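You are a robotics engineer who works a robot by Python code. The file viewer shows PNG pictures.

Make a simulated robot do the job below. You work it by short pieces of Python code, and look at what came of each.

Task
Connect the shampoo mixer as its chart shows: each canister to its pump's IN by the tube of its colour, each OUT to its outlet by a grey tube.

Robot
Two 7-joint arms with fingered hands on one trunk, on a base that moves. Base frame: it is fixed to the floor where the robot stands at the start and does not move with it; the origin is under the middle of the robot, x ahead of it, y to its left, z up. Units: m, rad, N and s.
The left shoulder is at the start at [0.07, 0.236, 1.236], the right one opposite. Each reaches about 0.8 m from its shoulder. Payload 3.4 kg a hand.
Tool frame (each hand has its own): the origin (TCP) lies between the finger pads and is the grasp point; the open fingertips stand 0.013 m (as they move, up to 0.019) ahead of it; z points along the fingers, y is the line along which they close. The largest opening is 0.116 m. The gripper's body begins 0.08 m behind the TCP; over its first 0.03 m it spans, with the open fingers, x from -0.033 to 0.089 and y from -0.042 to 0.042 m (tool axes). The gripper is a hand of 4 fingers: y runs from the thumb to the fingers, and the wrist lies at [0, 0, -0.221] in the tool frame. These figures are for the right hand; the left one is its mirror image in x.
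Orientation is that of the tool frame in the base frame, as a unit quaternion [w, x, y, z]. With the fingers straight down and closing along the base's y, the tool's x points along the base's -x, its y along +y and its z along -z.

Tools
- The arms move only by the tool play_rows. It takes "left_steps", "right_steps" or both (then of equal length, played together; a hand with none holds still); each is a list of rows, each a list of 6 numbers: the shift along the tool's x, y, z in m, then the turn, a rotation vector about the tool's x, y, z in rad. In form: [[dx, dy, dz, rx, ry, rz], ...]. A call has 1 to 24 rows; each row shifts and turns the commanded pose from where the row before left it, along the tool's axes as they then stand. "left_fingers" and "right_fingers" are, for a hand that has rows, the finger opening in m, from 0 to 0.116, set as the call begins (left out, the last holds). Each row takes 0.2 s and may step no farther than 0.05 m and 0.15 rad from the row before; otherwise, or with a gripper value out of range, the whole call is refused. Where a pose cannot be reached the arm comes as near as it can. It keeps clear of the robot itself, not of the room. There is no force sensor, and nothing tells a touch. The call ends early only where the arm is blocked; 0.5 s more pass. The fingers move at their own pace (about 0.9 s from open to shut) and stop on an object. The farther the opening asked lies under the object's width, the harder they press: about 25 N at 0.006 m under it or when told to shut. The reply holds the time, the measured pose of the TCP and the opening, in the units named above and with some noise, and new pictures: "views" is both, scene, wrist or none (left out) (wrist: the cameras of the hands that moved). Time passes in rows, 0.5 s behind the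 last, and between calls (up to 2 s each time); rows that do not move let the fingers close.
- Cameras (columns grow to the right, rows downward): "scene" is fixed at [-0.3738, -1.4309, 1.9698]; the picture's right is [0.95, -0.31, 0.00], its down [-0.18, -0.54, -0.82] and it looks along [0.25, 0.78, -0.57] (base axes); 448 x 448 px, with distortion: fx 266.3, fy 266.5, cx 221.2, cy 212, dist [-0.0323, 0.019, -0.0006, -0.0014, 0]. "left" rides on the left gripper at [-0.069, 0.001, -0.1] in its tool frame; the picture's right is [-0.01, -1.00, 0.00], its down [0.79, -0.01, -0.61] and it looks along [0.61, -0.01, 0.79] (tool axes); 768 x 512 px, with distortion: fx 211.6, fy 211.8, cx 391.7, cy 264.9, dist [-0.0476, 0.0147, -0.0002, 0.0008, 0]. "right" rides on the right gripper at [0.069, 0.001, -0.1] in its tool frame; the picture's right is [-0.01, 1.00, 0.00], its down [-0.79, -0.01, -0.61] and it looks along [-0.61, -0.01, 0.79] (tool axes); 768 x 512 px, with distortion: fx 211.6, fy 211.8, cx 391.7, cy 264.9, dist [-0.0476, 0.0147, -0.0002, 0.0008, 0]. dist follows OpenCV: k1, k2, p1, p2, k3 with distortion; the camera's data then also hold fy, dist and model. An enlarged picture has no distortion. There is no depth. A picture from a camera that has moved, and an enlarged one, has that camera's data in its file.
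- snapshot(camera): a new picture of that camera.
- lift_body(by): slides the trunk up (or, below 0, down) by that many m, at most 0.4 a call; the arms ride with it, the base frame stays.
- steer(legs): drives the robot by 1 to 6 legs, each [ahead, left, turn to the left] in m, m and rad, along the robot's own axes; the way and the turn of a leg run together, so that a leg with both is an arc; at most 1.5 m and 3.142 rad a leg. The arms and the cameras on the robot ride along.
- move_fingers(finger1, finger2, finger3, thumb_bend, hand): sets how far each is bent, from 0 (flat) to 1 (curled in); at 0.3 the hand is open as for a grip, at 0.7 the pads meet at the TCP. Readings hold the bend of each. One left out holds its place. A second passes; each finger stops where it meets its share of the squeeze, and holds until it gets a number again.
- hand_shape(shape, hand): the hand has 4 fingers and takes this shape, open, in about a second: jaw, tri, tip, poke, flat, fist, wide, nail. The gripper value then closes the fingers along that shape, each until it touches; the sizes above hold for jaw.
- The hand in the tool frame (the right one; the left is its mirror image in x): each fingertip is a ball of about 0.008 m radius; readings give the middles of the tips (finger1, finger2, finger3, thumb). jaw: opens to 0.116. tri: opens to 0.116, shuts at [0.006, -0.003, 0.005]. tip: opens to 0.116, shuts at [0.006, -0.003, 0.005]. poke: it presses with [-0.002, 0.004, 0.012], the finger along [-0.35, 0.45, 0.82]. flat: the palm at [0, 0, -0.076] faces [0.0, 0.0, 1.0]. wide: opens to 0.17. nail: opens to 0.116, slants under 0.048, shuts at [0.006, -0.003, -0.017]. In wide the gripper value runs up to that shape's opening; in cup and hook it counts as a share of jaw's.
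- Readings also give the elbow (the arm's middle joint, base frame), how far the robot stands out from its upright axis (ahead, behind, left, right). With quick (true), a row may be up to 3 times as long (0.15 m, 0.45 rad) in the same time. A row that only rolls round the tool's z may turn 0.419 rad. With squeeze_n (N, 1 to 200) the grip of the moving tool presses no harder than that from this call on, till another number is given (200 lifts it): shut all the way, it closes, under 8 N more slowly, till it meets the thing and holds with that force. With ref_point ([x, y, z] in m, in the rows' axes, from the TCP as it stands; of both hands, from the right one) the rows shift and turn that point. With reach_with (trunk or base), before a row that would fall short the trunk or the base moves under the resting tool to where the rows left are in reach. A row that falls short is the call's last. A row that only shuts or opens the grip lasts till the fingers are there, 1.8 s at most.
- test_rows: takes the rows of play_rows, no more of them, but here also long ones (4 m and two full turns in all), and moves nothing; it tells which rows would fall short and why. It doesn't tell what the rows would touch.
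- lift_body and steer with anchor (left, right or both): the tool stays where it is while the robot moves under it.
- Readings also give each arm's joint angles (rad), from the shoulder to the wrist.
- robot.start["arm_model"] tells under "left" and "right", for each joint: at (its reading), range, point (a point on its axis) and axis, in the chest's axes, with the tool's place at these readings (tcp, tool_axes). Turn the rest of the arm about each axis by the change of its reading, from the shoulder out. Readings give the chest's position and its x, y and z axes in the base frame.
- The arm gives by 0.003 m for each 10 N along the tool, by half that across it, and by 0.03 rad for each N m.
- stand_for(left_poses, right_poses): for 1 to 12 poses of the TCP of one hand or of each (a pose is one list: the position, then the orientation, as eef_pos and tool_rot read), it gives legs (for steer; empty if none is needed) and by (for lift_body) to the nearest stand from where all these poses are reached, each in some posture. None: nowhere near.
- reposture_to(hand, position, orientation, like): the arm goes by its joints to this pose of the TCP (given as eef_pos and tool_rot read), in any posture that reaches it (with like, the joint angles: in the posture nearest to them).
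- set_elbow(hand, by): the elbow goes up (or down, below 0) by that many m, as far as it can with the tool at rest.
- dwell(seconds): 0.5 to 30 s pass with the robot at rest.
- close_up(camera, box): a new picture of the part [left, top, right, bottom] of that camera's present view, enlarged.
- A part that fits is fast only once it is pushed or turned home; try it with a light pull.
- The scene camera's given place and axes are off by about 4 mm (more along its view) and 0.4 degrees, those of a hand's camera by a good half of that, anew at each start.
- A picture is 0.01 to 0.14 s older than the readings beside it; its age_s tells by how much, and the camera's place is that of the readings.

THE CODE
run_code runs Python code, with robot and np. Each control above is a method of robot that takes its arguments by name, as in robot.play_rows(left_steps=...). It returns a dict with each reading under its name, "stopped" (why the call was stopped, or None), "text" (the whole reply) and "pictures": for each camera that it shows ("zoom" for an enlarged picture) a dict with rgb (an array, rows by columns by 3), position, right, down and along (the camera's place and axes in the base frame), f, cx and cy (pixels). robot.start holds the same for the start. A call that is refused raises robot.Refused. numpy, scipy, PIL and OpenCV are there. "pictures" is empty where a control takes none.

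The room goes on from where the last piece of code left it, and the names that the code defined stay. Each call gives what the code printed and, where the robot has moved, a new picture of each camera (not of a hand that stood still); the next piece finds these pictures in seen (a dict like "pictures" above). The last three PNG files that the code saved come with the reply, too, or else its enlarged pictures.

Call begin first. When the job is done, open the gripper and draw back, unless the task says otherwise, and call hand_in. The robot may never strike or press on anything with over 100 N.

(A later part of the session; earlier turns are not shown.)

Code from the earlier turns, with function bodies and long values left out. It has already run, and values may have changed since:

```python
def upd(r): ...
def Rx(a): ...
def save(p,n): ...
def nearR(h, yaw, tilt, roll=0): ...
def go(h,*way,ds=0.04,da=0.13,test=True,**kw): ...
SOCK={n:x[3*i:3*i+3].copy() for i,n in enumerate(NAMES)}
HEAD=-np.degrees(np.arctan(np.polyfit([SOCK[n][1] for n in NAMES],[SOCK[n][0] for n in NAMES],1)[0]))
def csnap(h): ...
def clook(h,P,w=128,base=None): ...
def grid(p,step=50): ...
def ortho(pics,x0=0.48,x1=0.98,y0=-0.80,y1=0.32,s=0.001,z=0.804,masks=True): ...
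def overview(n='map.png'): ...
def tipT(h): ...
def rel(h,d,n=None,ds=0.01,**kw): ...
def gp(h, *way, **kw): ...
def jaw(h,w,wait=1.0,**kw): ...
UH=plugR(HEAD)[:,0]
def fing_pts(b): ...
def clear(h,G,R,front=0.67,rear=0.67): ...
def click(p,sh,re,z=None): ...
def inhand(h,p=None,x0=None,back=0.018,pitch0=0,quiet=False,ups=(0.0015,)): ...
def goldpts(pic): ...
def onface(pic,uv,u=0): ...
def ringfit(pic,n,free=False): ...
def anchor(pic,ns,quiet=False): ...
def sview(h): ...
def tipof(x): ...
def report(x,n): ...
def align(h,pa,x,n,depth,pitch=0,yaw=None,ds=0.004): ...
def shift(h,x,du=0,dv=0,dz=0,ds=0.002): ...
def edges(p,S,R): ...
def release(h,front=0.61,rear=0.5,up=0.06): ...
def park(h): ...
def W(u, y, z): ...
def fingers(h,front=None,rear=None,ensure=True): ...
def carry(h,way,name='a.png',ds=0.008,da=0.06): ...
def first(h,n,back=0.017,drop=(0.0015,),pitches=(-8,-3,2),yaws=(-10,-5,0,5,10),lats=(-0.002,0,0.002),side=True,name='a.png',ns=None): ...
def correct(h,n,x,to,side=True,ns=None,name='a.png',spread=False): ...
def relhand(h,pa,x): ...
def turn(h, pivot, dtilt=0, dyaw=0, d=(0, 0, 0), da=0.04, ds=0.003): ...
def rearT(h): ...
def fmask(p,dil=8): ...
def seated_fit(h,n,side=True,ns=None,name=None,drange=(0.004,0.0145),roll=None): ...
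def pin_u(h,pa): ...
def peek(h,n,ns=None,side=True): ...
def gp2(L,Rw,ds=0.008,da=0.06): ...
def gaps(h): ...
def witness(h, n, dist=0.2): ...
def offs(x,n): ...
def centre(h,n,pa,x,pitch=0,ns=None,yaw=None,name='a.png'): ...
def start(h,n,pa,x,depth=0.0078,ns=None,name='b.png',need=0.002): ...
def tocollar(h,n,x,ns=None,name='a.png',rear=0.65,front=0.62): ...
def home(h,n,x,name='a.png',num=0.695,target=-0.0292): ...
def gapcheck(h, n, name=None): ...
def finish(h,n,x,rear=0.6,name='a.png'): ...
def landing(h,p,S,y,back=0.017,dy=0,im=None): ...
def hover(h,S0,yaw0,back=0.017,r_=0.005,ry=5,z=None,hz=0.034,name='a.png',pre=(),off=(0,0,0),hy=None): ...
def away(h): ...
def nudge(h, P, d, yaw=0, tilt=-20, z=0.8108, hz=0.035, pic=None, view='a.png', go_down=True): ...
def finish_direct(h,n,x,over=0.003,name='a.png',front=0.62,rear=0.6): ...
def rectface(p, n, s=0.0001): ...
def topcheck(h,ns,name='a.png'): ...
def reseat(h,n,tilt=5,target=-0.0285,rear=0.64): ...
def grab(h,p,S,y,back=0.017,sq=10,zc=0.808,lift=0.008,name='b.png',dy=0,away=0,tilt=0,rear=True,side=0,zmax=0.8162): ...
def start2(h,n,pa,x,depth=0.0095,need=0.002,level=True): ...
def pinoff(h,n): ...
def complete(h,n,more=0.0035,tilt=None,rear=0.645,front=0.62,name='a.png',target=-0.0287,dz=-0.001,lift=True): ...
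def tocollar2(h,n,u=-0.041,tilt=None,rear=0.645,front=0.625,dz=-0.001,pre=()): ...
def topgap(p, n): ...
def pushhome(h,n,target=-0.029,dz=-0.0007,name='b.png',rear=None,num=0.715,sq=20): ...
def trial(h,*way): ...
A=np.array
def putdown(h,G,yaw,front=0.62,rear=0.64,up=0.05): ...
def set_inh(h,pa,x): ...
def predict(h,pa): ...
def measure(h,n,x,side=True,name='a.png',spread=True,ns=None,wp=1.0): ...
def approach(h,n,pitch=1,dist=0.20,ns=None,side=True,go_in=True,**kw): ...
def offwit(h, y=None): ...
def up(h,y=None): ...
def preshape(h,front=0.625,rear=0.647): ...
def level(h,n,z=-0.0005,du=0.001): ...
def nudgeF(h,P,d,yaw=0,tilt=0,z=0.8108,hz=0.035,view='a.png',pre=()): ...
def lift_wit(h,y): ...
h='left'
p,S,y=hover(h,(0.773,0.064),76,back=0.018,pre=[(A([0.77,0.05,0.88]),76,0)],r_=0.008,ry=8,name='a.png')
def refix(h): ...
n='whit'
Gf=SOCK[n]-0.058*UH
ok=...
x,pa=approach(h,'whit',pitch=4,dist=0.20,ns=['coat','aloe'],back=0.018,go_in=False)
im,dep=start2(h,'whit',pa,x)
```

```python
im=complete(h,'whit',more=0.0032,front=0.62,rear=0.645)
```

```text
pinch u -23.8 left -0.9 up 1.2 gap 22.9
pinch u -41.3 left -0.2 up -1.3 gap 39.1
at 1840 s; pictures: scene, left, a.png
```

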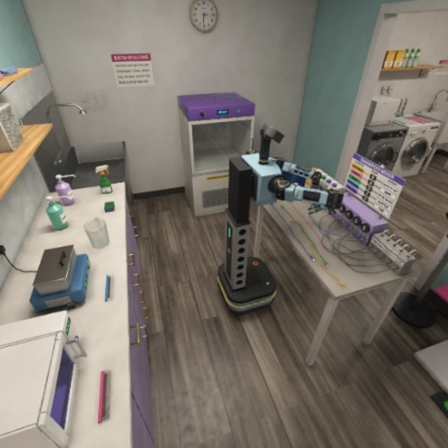

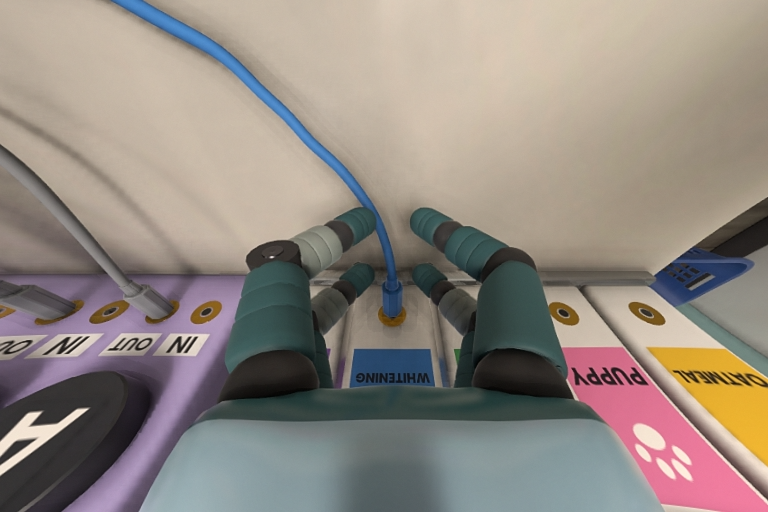

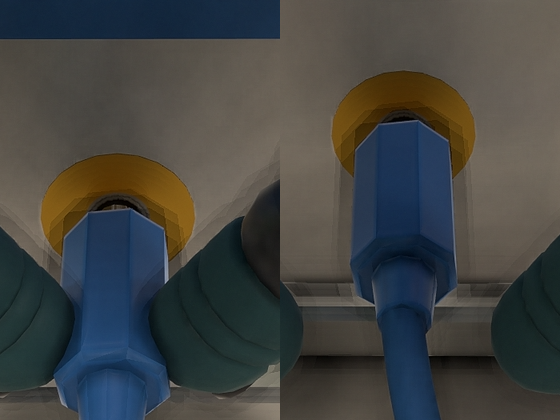

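```python
im=pushhome(h,'whit')
```

```text
left bend [0.64, 0.69, 0.69, 0.65] tips [[-0.0191, 0.0171, 0.0044], [0.0189, 0.0101, 0.0057], [0.0187, -0.0095, 0.0045], [-0.0193, -0.0164, 0.0041]]
[(-41.4, 19.6), (-39.4, 19.6), (-37.1, 19.8), (-34.8, 19.8), (-30.3, 19.8), (-28.7, 19.3)]
pinch u -28.7 left 0.1 up -0.9 gap 19.3
pinch u -29.6 left 0.5 up -0.4 gap 17.4
at 1857 s; pictures: scene, left, b.png
```

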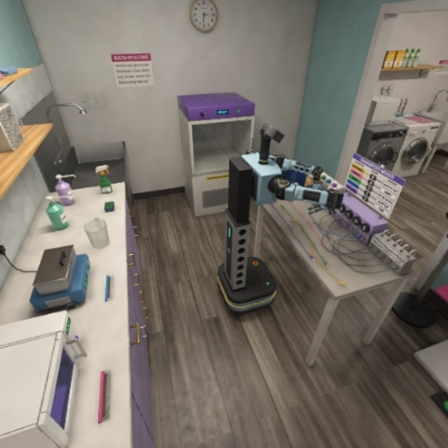

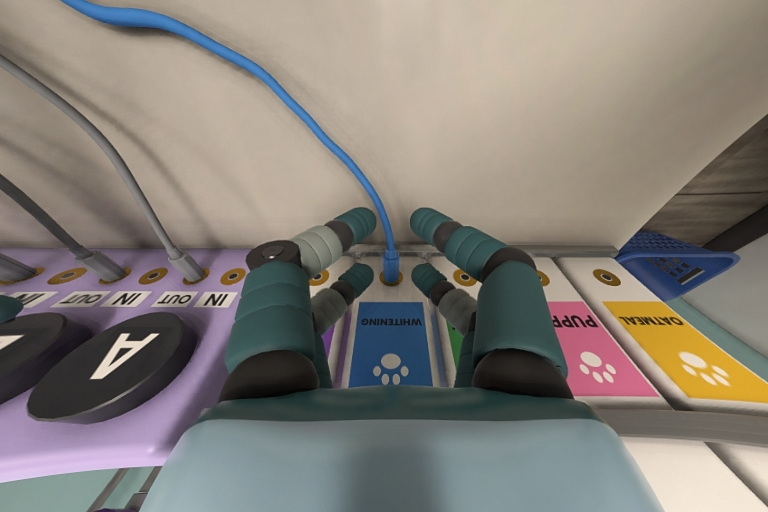

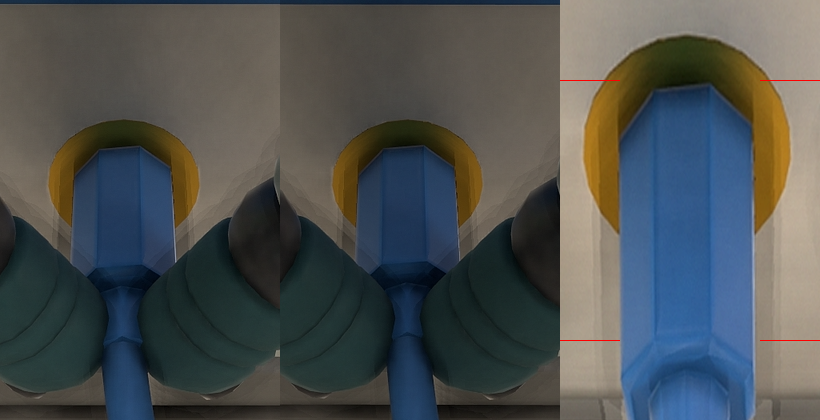

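```python
gp('left',(A([0.80,0.05,0.94]),10,3),ds=0.03)
lift_wit('right',-0.33)
r=upd(robot.lift_body(by=0.07));print(r['chest position'])
h='left'
gp(h,(A([0.74,0.19,0.93]),60,0))
preshape(h,0.62,0.645)
p,S,y=hover(h,(0.727,0.225),90,back=0.018,pre=[(A([0.73,0.205,0.88]),90,0)],r_=0.008,ry=8,name='a.png')
```

```text
[0.3104, -0.0456, 1.2692]
pre [0.64, 0.62, 0.62, 0.64] (np.float64(0.0404), np.float64(0.0335))
plug [0.7252 0.223  0.808 ] 89.2 score 0.66 shift [-0.0018 -0.002   0.    ]
at 1868 s; pictures: scene, right, left, a.png
```

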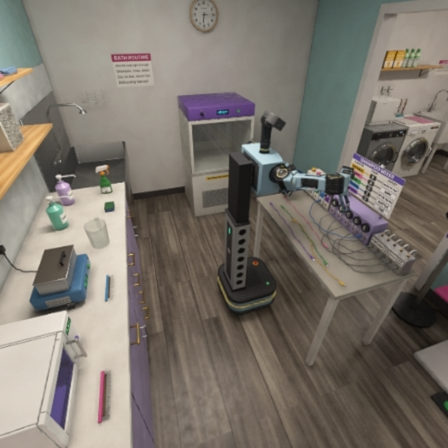

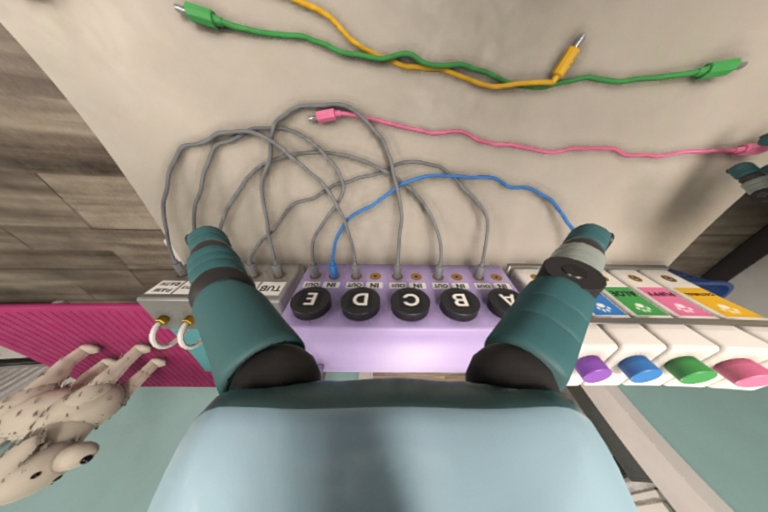

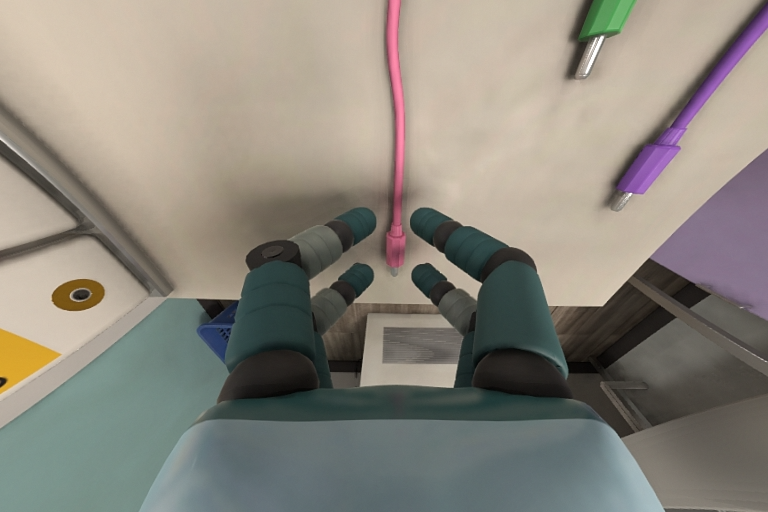

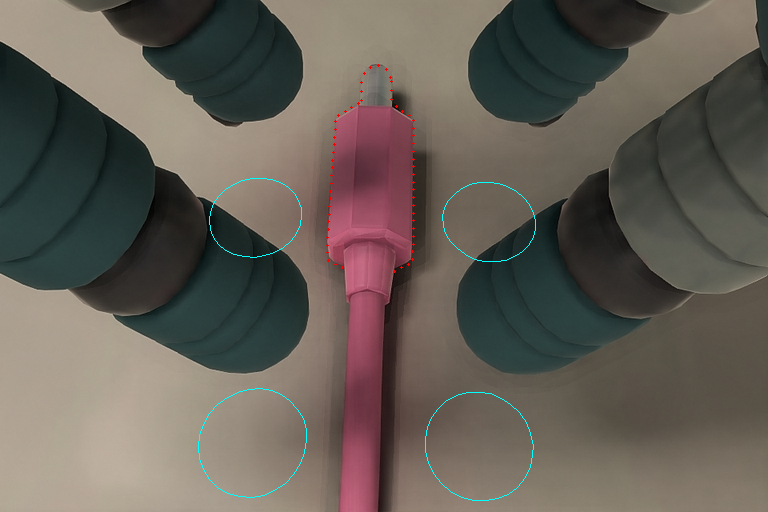

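```python
ok=grab(h,p,S,y,back=0.0175,zmax=0.818);print(ok)
if ok and refix(h):
    ims=[]
    for w in [(A([0.725,0.235,0.86]),90,2),(A([0.725,0.275,0.92]),90,5),(A([0.725,0.30,0.97]),88,5)]:
        ok=carry(h,[w],name=None,ds=0.006)
        ims.append(ortho([csnap('right')],x0=0.60,x1=0.85,y0=-0.6,y1=0.0))
        if not ok: break
    save(np.vstack(ims),'map.png')
```

```text
left bend [0.69, 0.68, 0.66, 0.7] tips [[-0.0191, 0.0094, 0.0044], [0.0194, 0.0119, 0.0052], [0.0188, -0.0139, 0.0051], [-0.0185, -0.005, 0.0047]]
tcp z 0.814 0.8146 0.8151 gaps (np.float64(0.0258), np.float64(0.0144))
True
refix (np.float64(0.0246), np.float64(0.0148))
gaps 0.0246 0.0148 | 
gaps 0.0246 0.0155 | 
gaps 0.0246 0.0155 |
at 1894 s; pictures: scene, left, b.png, map.png
```

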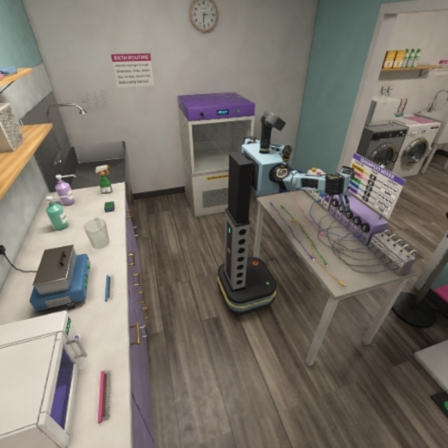

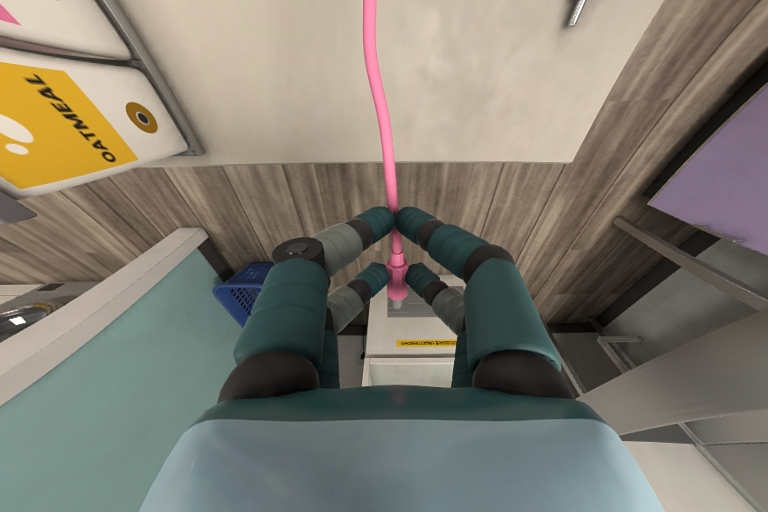

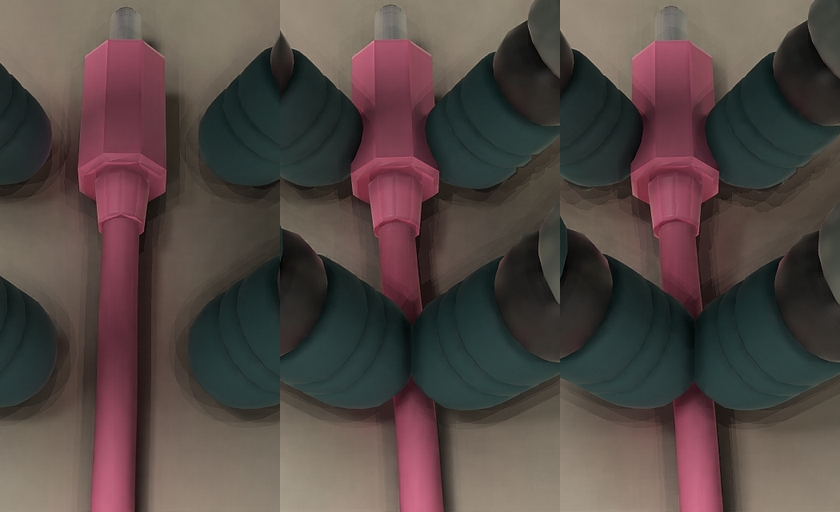

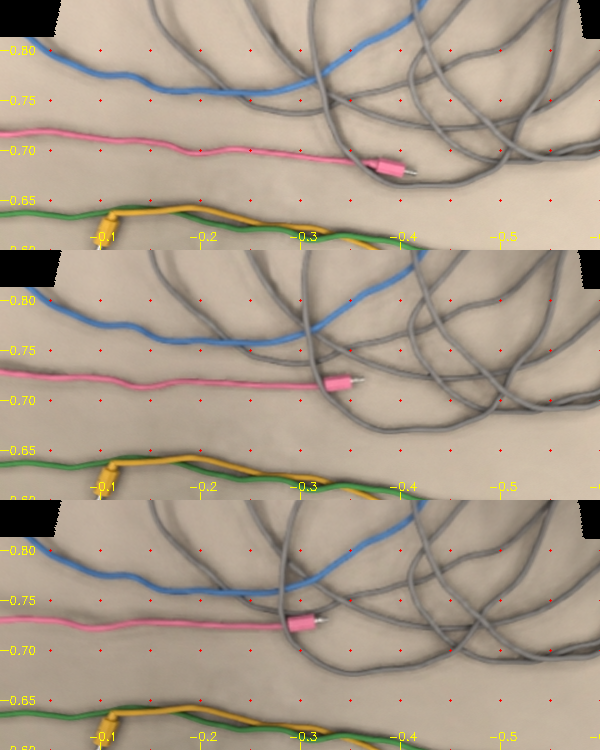

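```python
h='right'
gp(h,(A([0.71,-0.32,0.95]),35,0))
preshape(h,0.635,0.635)
gp(h,(A([0.690,-0.312,0.845]),62,0),ds=0.02);upd(robot.dwell(seconds=0.5))
p=csnap(h);save(ortho([p],x0=0.62,x1=0.80,y0=-0.44,y1=-0.22,s=0.0003,masks=False),'map.png')
save(grid(clook(h,A([0.685,-0.325,0.804]),200)),'a.png')
```

```text
pre [0.63, 0.63, 0.63, 0.63] (np.float64(0.0369), np.float64(0.0368))
at 1903 s; pictures: scene, right, map.png, a.png
```

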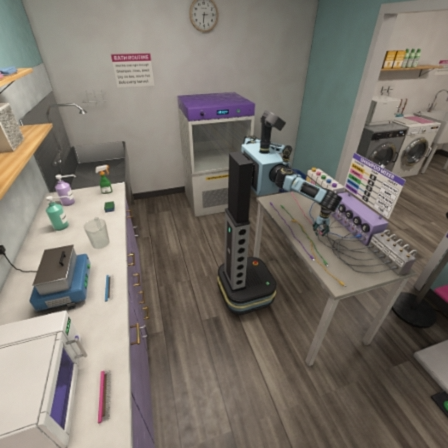

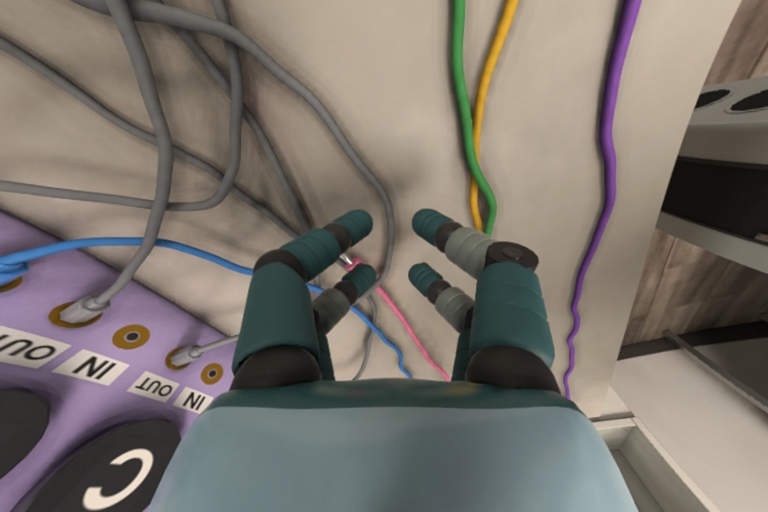

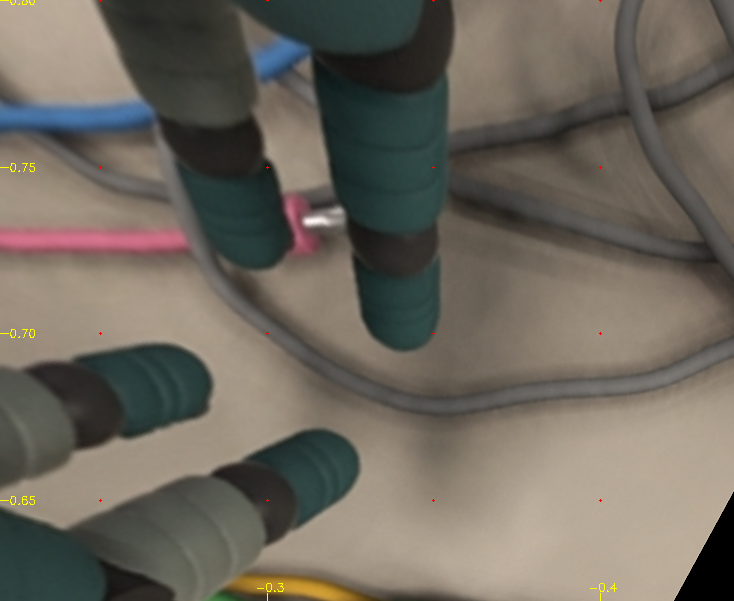

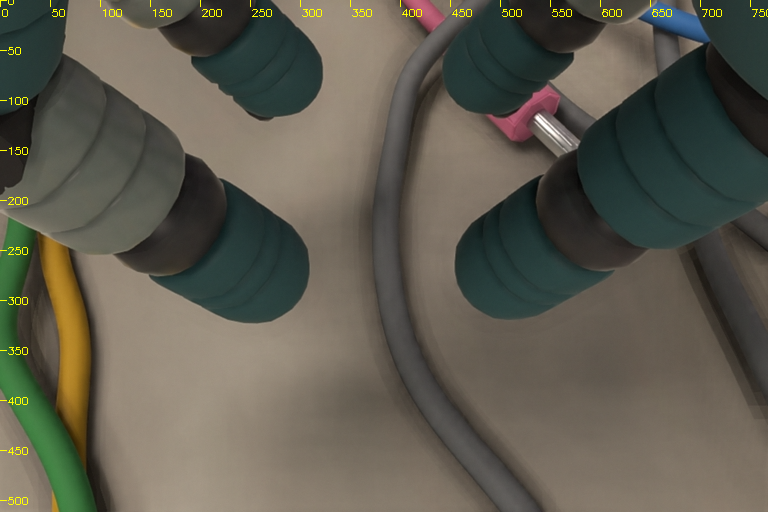

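```python
p=csnap(h)
grab(h,p,A([0.690,-0.314,0.808]),73,back=0.0,zmax=0.818,name='b.png')
gp(h,(A([0.695,-0.325,0.86]),70,0),ds=0.008);upd(robot.dwell(seconds=0.5));print(gaps(h))
save(csnap(h),'a.png')
```

```text
right bend [0.7, 0.7, 0.68, 0.7] tips [[0.0188, 0.0065, 0.0065], [-0.0189, 0.0074, 0.0071], [-0.0189, -0.01, 0.0067], [0.0184, -0.0049, 0.0066]]
tcp z 0.8139 0.8149 0.8162 gaps (np.float64(0.0174), np.float64(0.0114))
(np.float64(0.0159), np.float64(0.0097))
at 1915 s; pictures: scene, right, b.png, a.png
```

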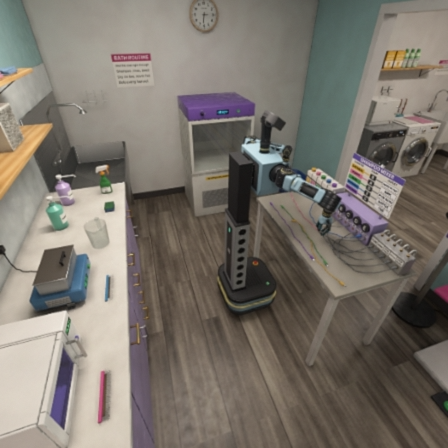

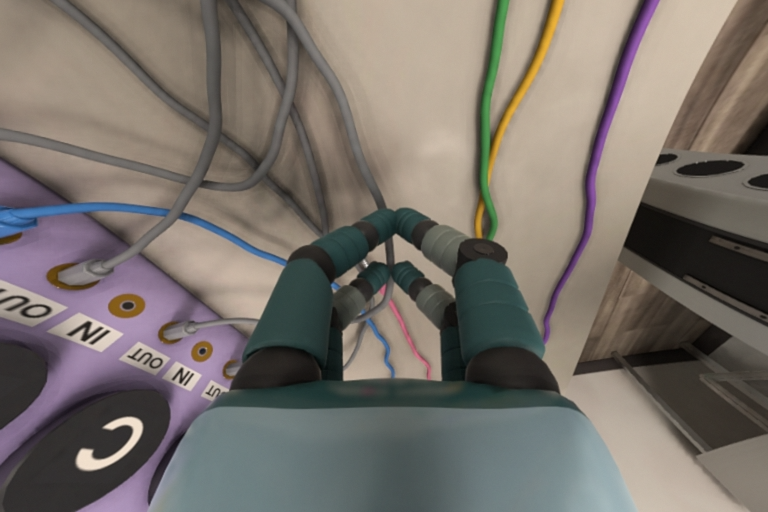

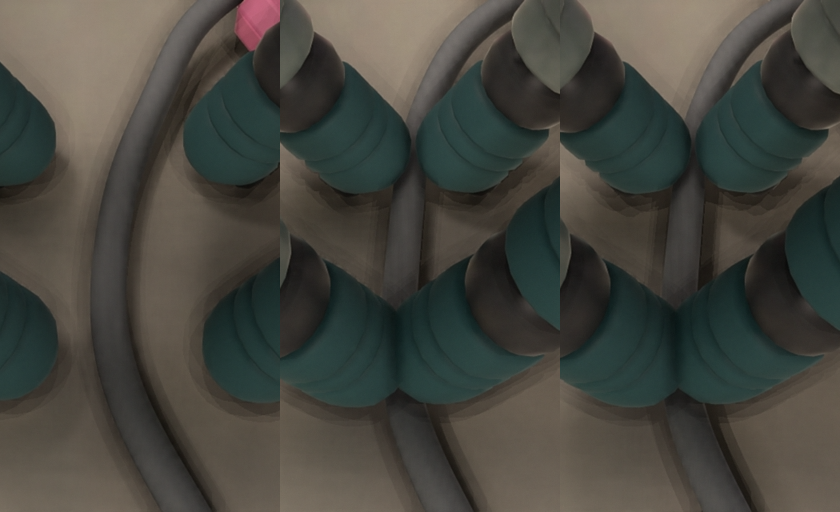

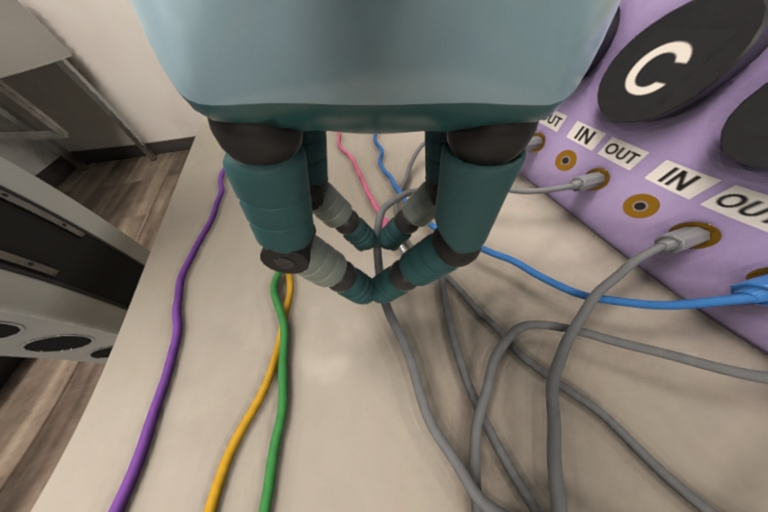

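```python
ok=carry('left',[(A([0.68,0.36,1.0]),95,5)],name=None,ds=0.006)
b=csnap('right')
gp('right',(A([0.685,-0.37,0.84]),65,0),(A([0.68,-0.375,0.814]),65,0),ds=0.008)
fingers('right',0.6,0.6,ensure=False);rel('right',[0,0,0.05],ds=0.015)
gp('right',(A([0.72,-0.33,0.97]),20,0));fingers('right',0,0)
save(ortho([csnap('right')],x0=0.55,x1=0.95,y0=-0.7,y1=0.1),'map.png')
```

```text
gaps 0.0246 0.0155 |
at 1941 s; pictures: scene, right, left, map.png
```

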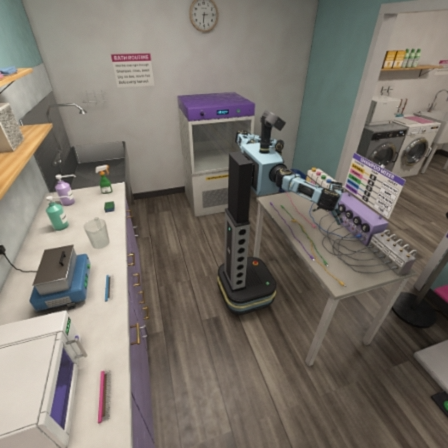

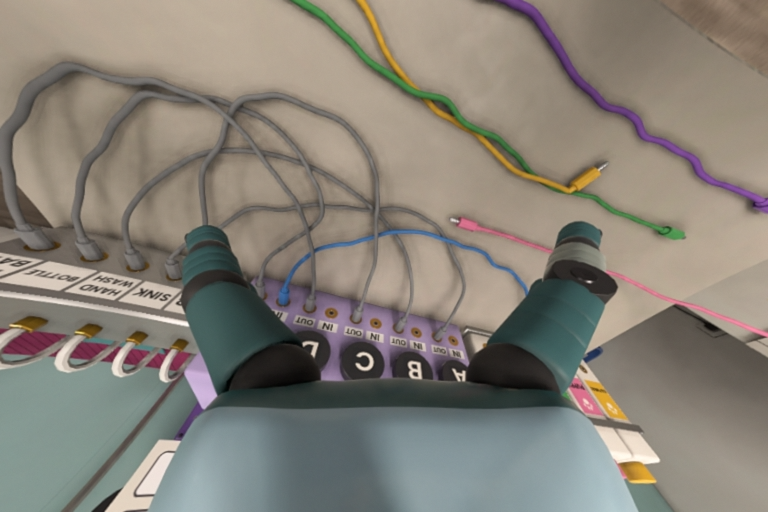

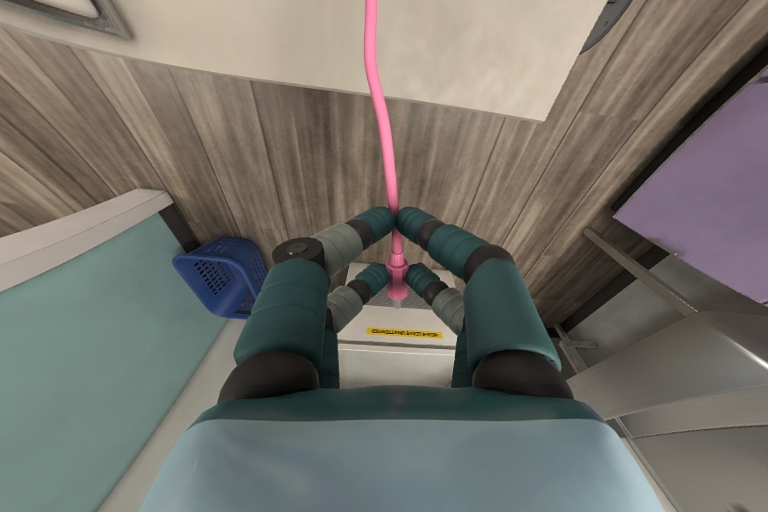

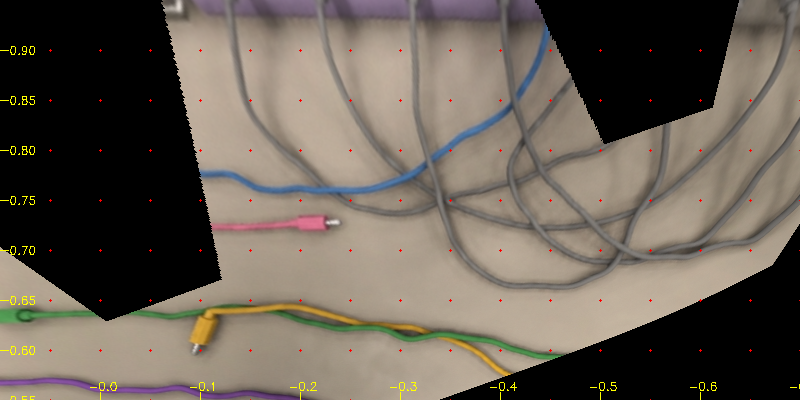

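```python
h='left';n='pup';Gf=SOCK[n]-0.058*UH;Gf[2]=0.848
ok=carry(h,[(A([0.77,0.30,1.0]),62,4),(A([0.825,0.21,0.95]),28,4),(A([0.86,0.16,0.885]),5,5),(Gf,HEAD,6)],name='c.png')
if ok: x,pa=approach(h,n,pitch=3,dist=0.20,ns=['aloe','oat'],back=0.0175)
```

```text
gaps 0.0246 0.0155 | go err (array([-0.0024, -0.0027,  0.0001]), array([ 0.0407,  0.1132, -0.0912]))
gaps 0.0246 0.0155 | gaps 0.0246 0.0155 | gaps 0.0246 0.0145 | 
tip depth -26.6 left 3.8 up 2.8 mm; yaw err 1.2 pitch 4.8 roll -3
rel. hand: yaw 1.3 pitch -1.1 | pinch back 16.3 side -3.2 above axis 1.6 mm, score 0.430
clear ('rail', np.float64(0.0182))
   pred -6.8 -0.7 0.7 | tip depth -5.9 left -0.9 up 0.3 mm; yaw err -0.7 pitch 3.6 roll -2
   pred -3.6 -0.4 0.8 | tip depth -2.3 left -0.2 up 0.1 mm; yaw err -0.0 pitch 3.5 roll -3
(np.float64(0.0246), np.float64(0.0163))
extra tilt 0.0 ('rail', np.float64(0.0049)) raise 0.6
pinch u -24.3 left -2.5 up 1.3 gap 24.6
depth by travel 7.3 (np.float64(0.0246), np.float64(0.0142))
at 1966 s; pictures: scene, right, left, c.png, a.png, b.png
```

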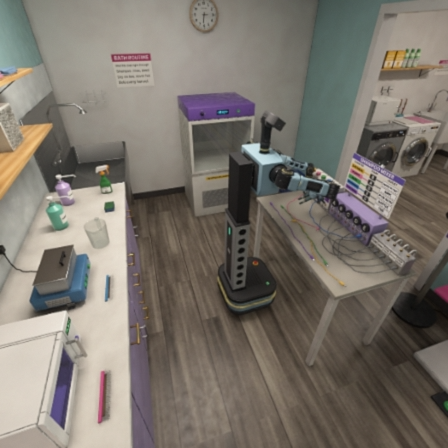

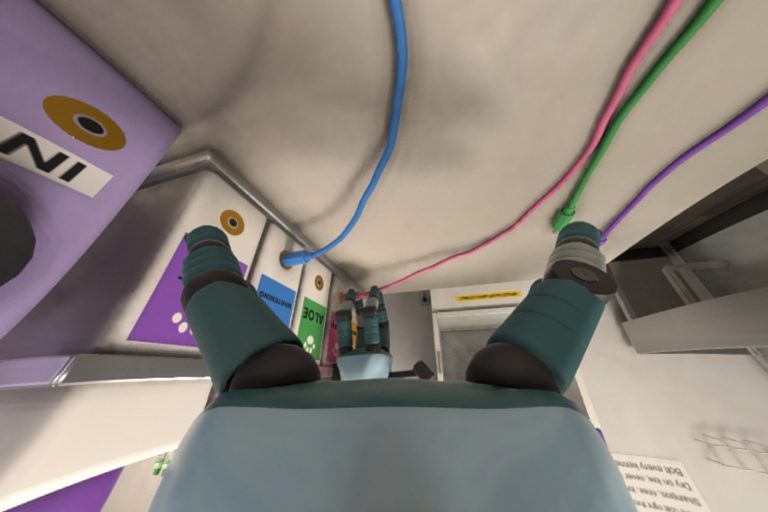

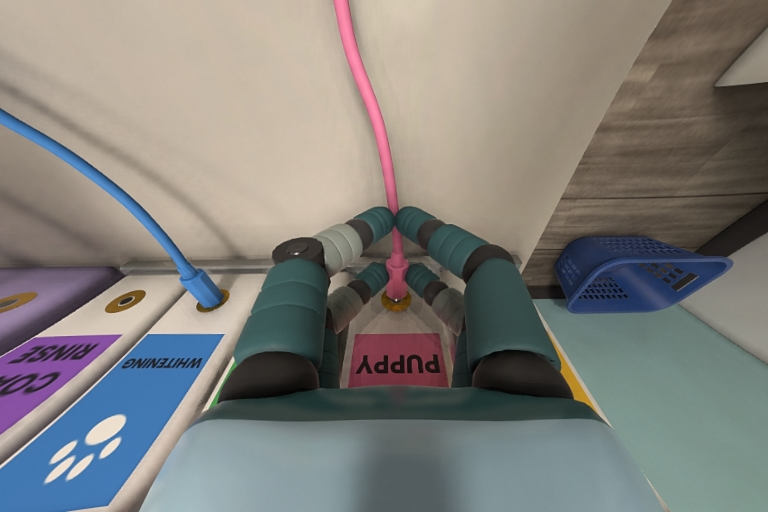

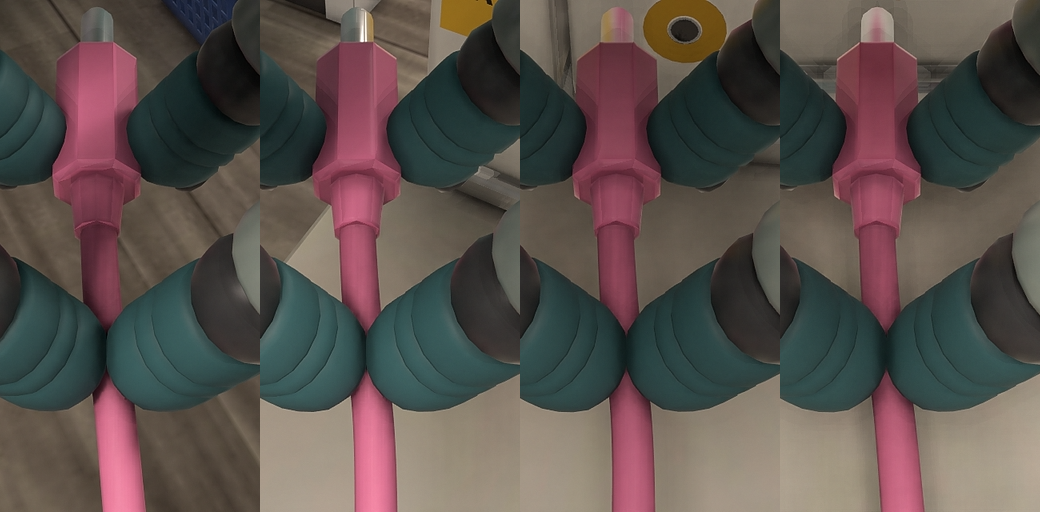

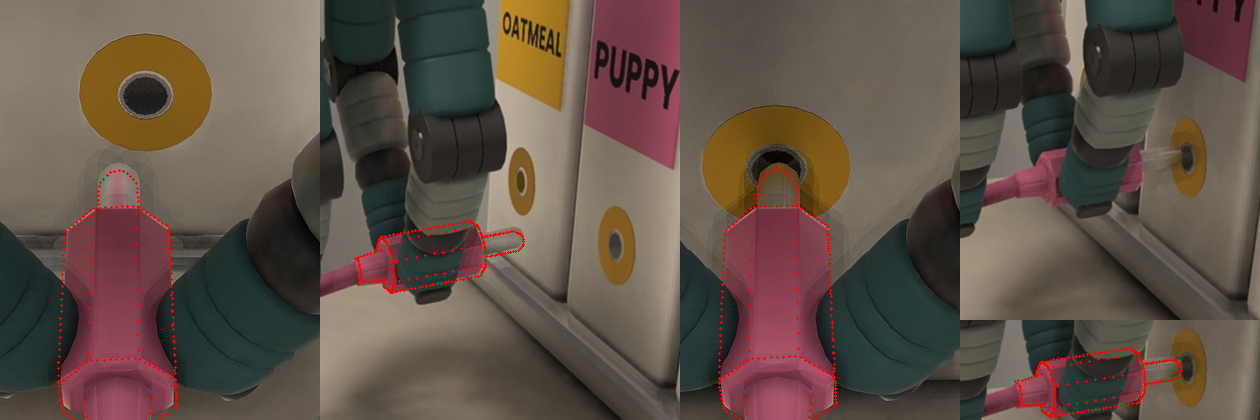

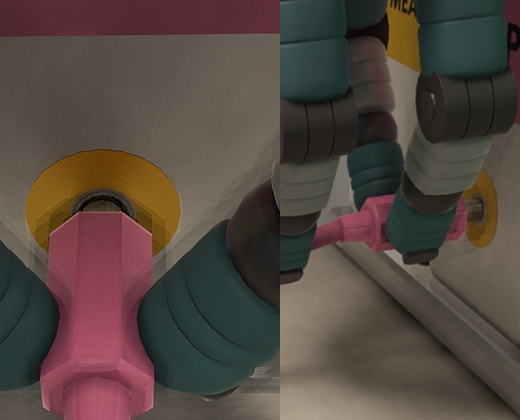

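```python
im=complete(h,'pup',more=0.0035,front=0.62,rear=0.645)
```

```text
pinch u -22.0 left -2.9 up 0.9 gap 24.6
pinch u -40.9 left -0.8 up -1.4 gap 39.4
at 1975 s; pictures: scene, left, a.png
```

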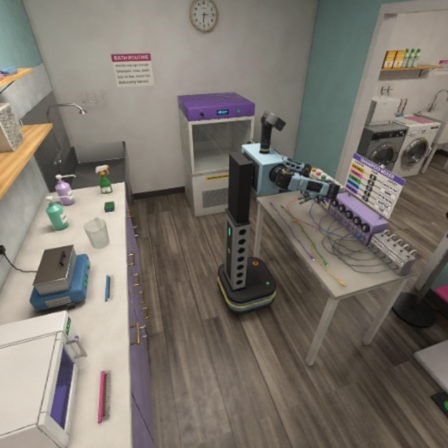

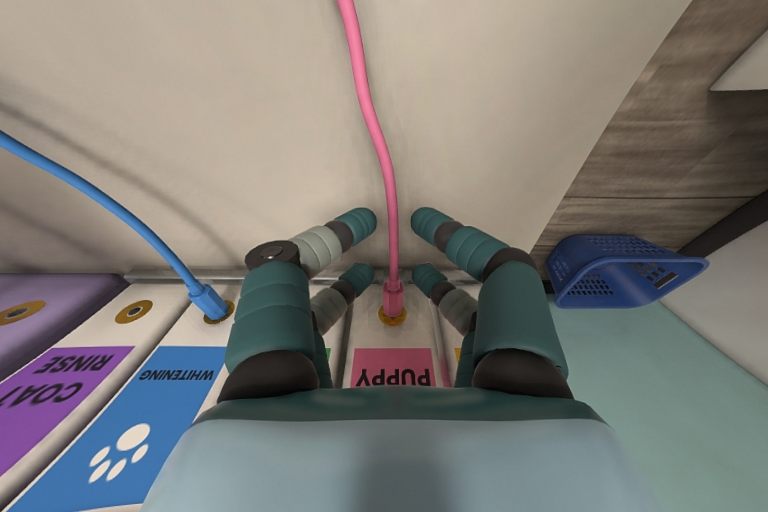

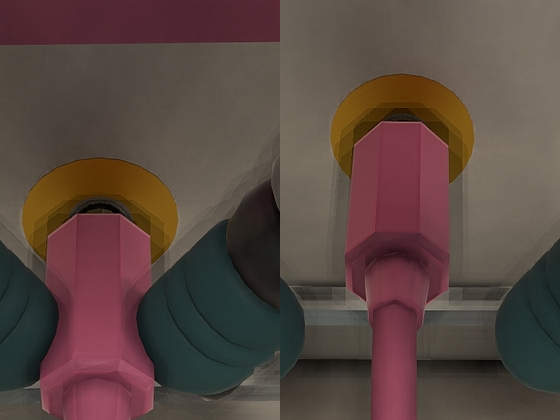

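```python
im=pushhome(h,'pup')
go('left',(A([0.78,0.16,0.95]),nearR('left',0,5)),(A([0.72,0.16,1.03]),nearR('left',0,-5)));fingers('left',0,0)
offwit('right',-0.30)
ps=overview()
```

```text
left bend [0.64, 0.69, 0.69, 0.64] tips [[-0.0187, 0.0173, 0.0043], [0.0192, 0.01, 0.0042], [0.0193, -0.0104, 0.0044], [-0.0188, -0.0175, 0.0058]]
[(-40.9, 20.4), (-39.2, 20.4), (-36.4, 17.1), (-31.6, 19.1), (-30.3, 19.1), (-30.4, 17.5), (-28.0, 18.8)]
pinch u -28.0 left 0.1 up -1.3 gap 18.8
pinch u -28.9 left 0.2 up -1.2 gap 18.8
at 2005 s; pictures: scene, right, left, b.png, map.png
```

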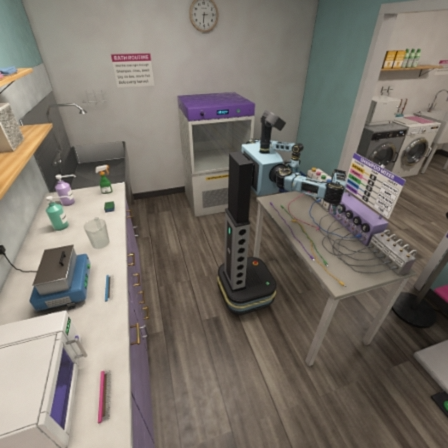

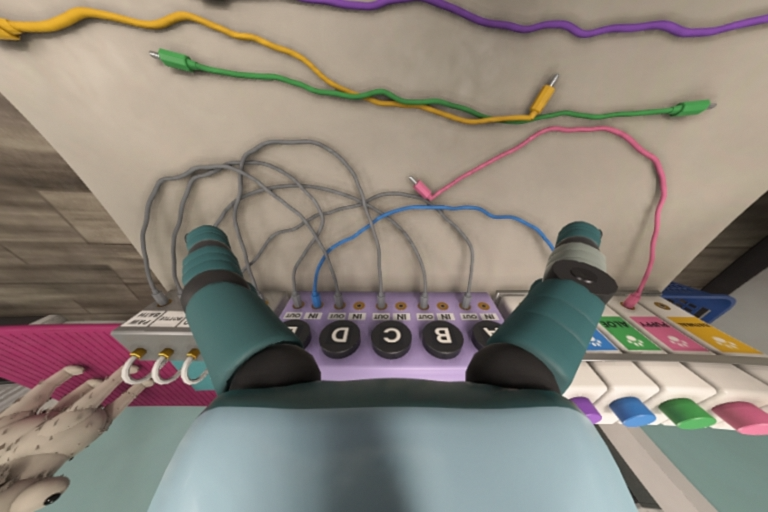

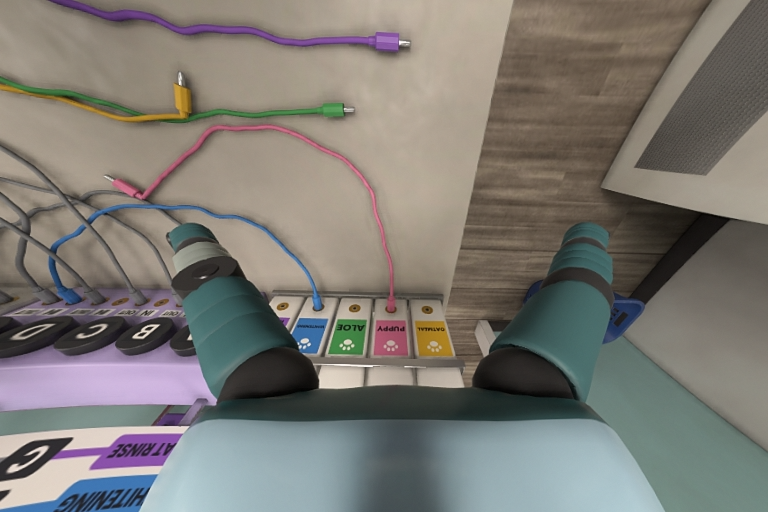

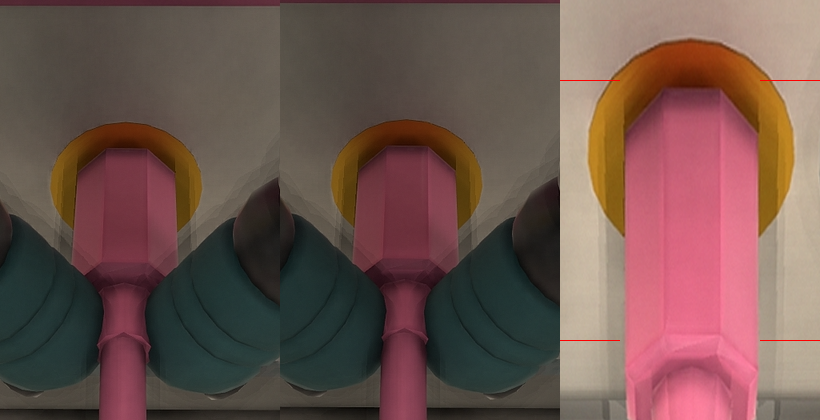

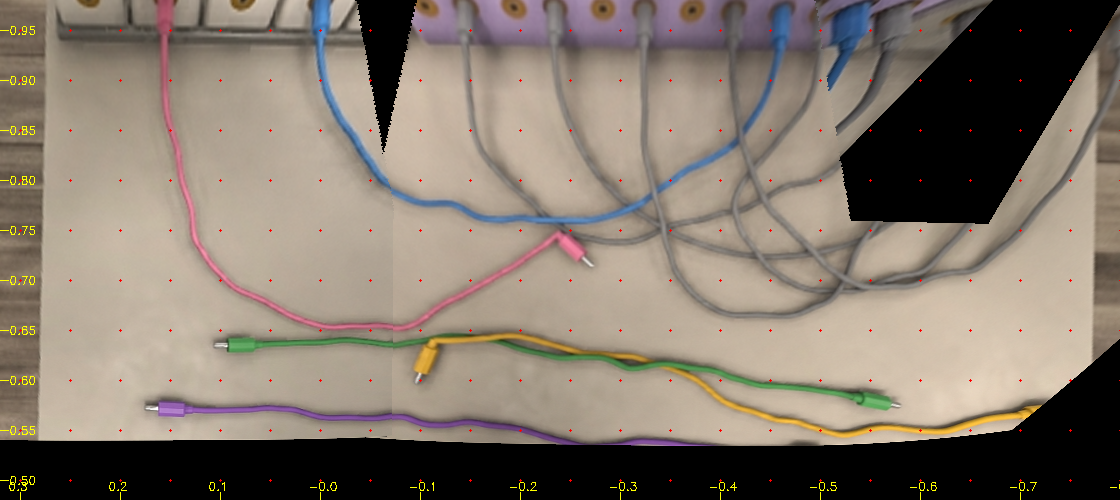

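```python
h='right'
gp(h,(A([0.72,-0.21,0.94]),-40,0))
preshape(h,0.64,0.64)
gp(h,(A([0.725,-0.205,0.845]),-59,0),ds=0.02);upd(robot.dwell(seconds=0.5))
p=clook(h,A([0.725,-0.205,0.804]),220)
a_,b_=[project(p,A(q)) if 'project' in globals() else None for q in ([0.728,-0.208,0.804],[0.708,-0.175,0.804])]
save(grid(p),'a.png');save(ortho([csnap(h)],x0=0.64,x1=0.80,y0=-0.31,y1=-0.11,s=0.0003,masks=False),'map.png')
```

```text
pre [0.64, 0.64, 0.64, 0.64] (np.float64(0.0332), np.float64(0.0339))
at 2014 s; pictures: scene, right, a.png, map.png
```

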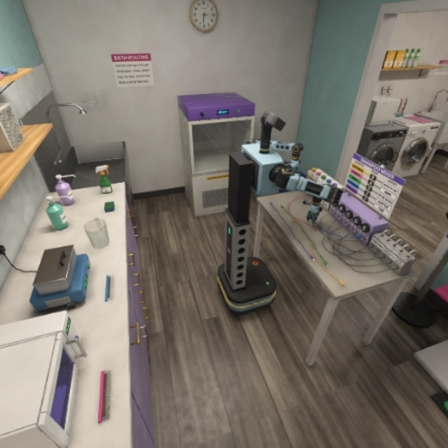

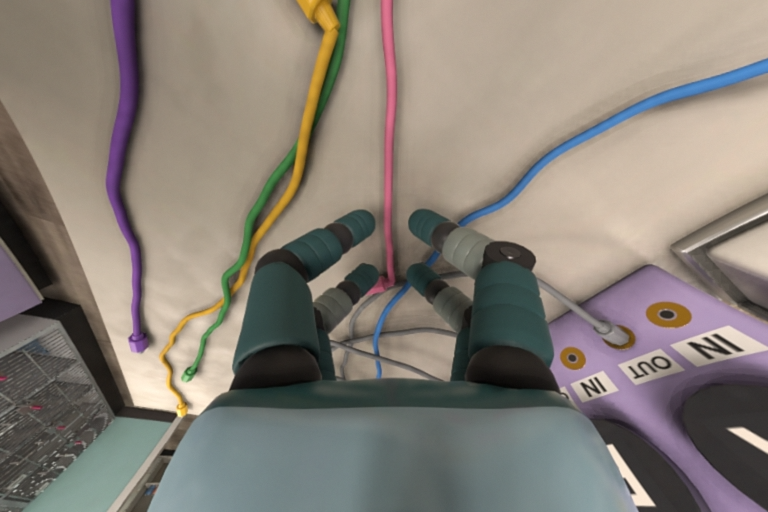

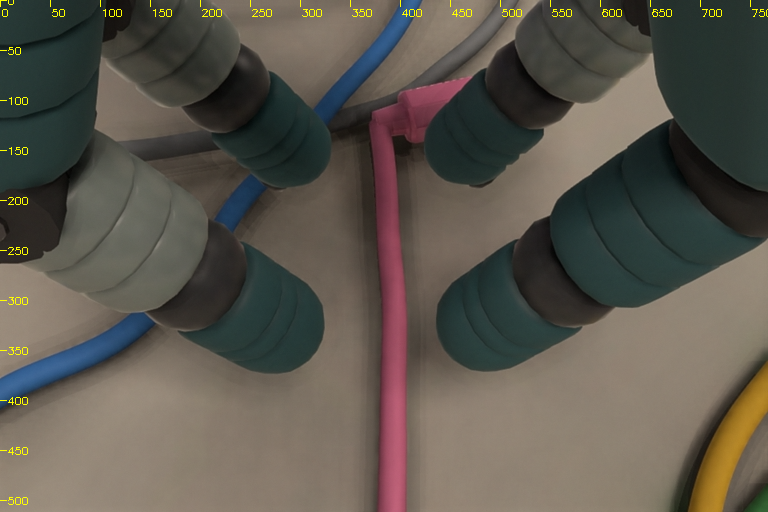

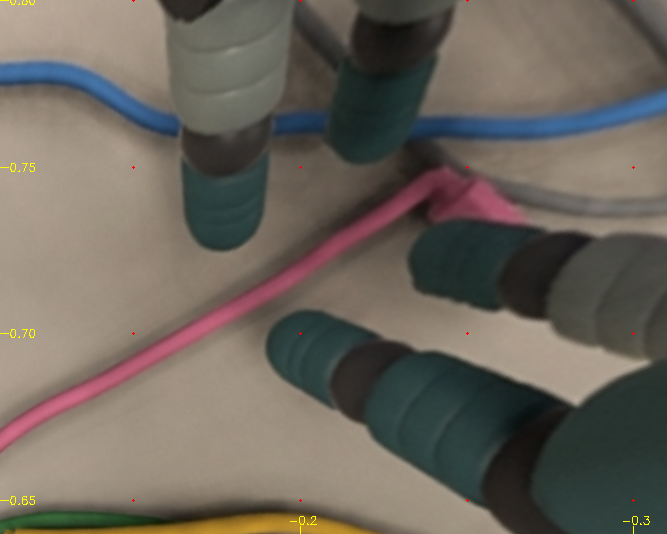

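```python
p=csnap(h)
grab(h,p,A([0.7255,-0.208,0.808]),-59,back=0.0,zmax=0.818,name='b.png',lift=0.004)
gp(h,(A([0.693,-0.163,0.8135]),-64,0),ds=0.006);upd(robot.dwell(seconds=0.5));print(gaps(h))
rel(h,[0,0,-0.002]);fingers(h,0.62,0.62,ensure=False);rel(h,[0,0,0.04],ds=0.012);upd(robot.dwell(seconds=0.5))
save(ortho([csnap(h)],x0=0.60,x1=0.80,y0=-0.31,y1=-0.05,s=0.0004,masks=False),'map.png')
```

```text
right bend [0.7, 0.69, 0.7, 0.7] tips [[0.0191, 0.0067, 0.0062], [-0.0184, 0.0088, 0.0074], [-0.0199, -0.0056, 0.0066], [0.0178, -0.0035, 0.0048]]
tcp z 0.8139 0.815 0.8158 gaps (np.float64(0.0144), np.float64(0.0102))
(np.float64(0.0144), np.float64(0.0094))
at 2030 s; pictures: scene, right, b.png, map.png
```

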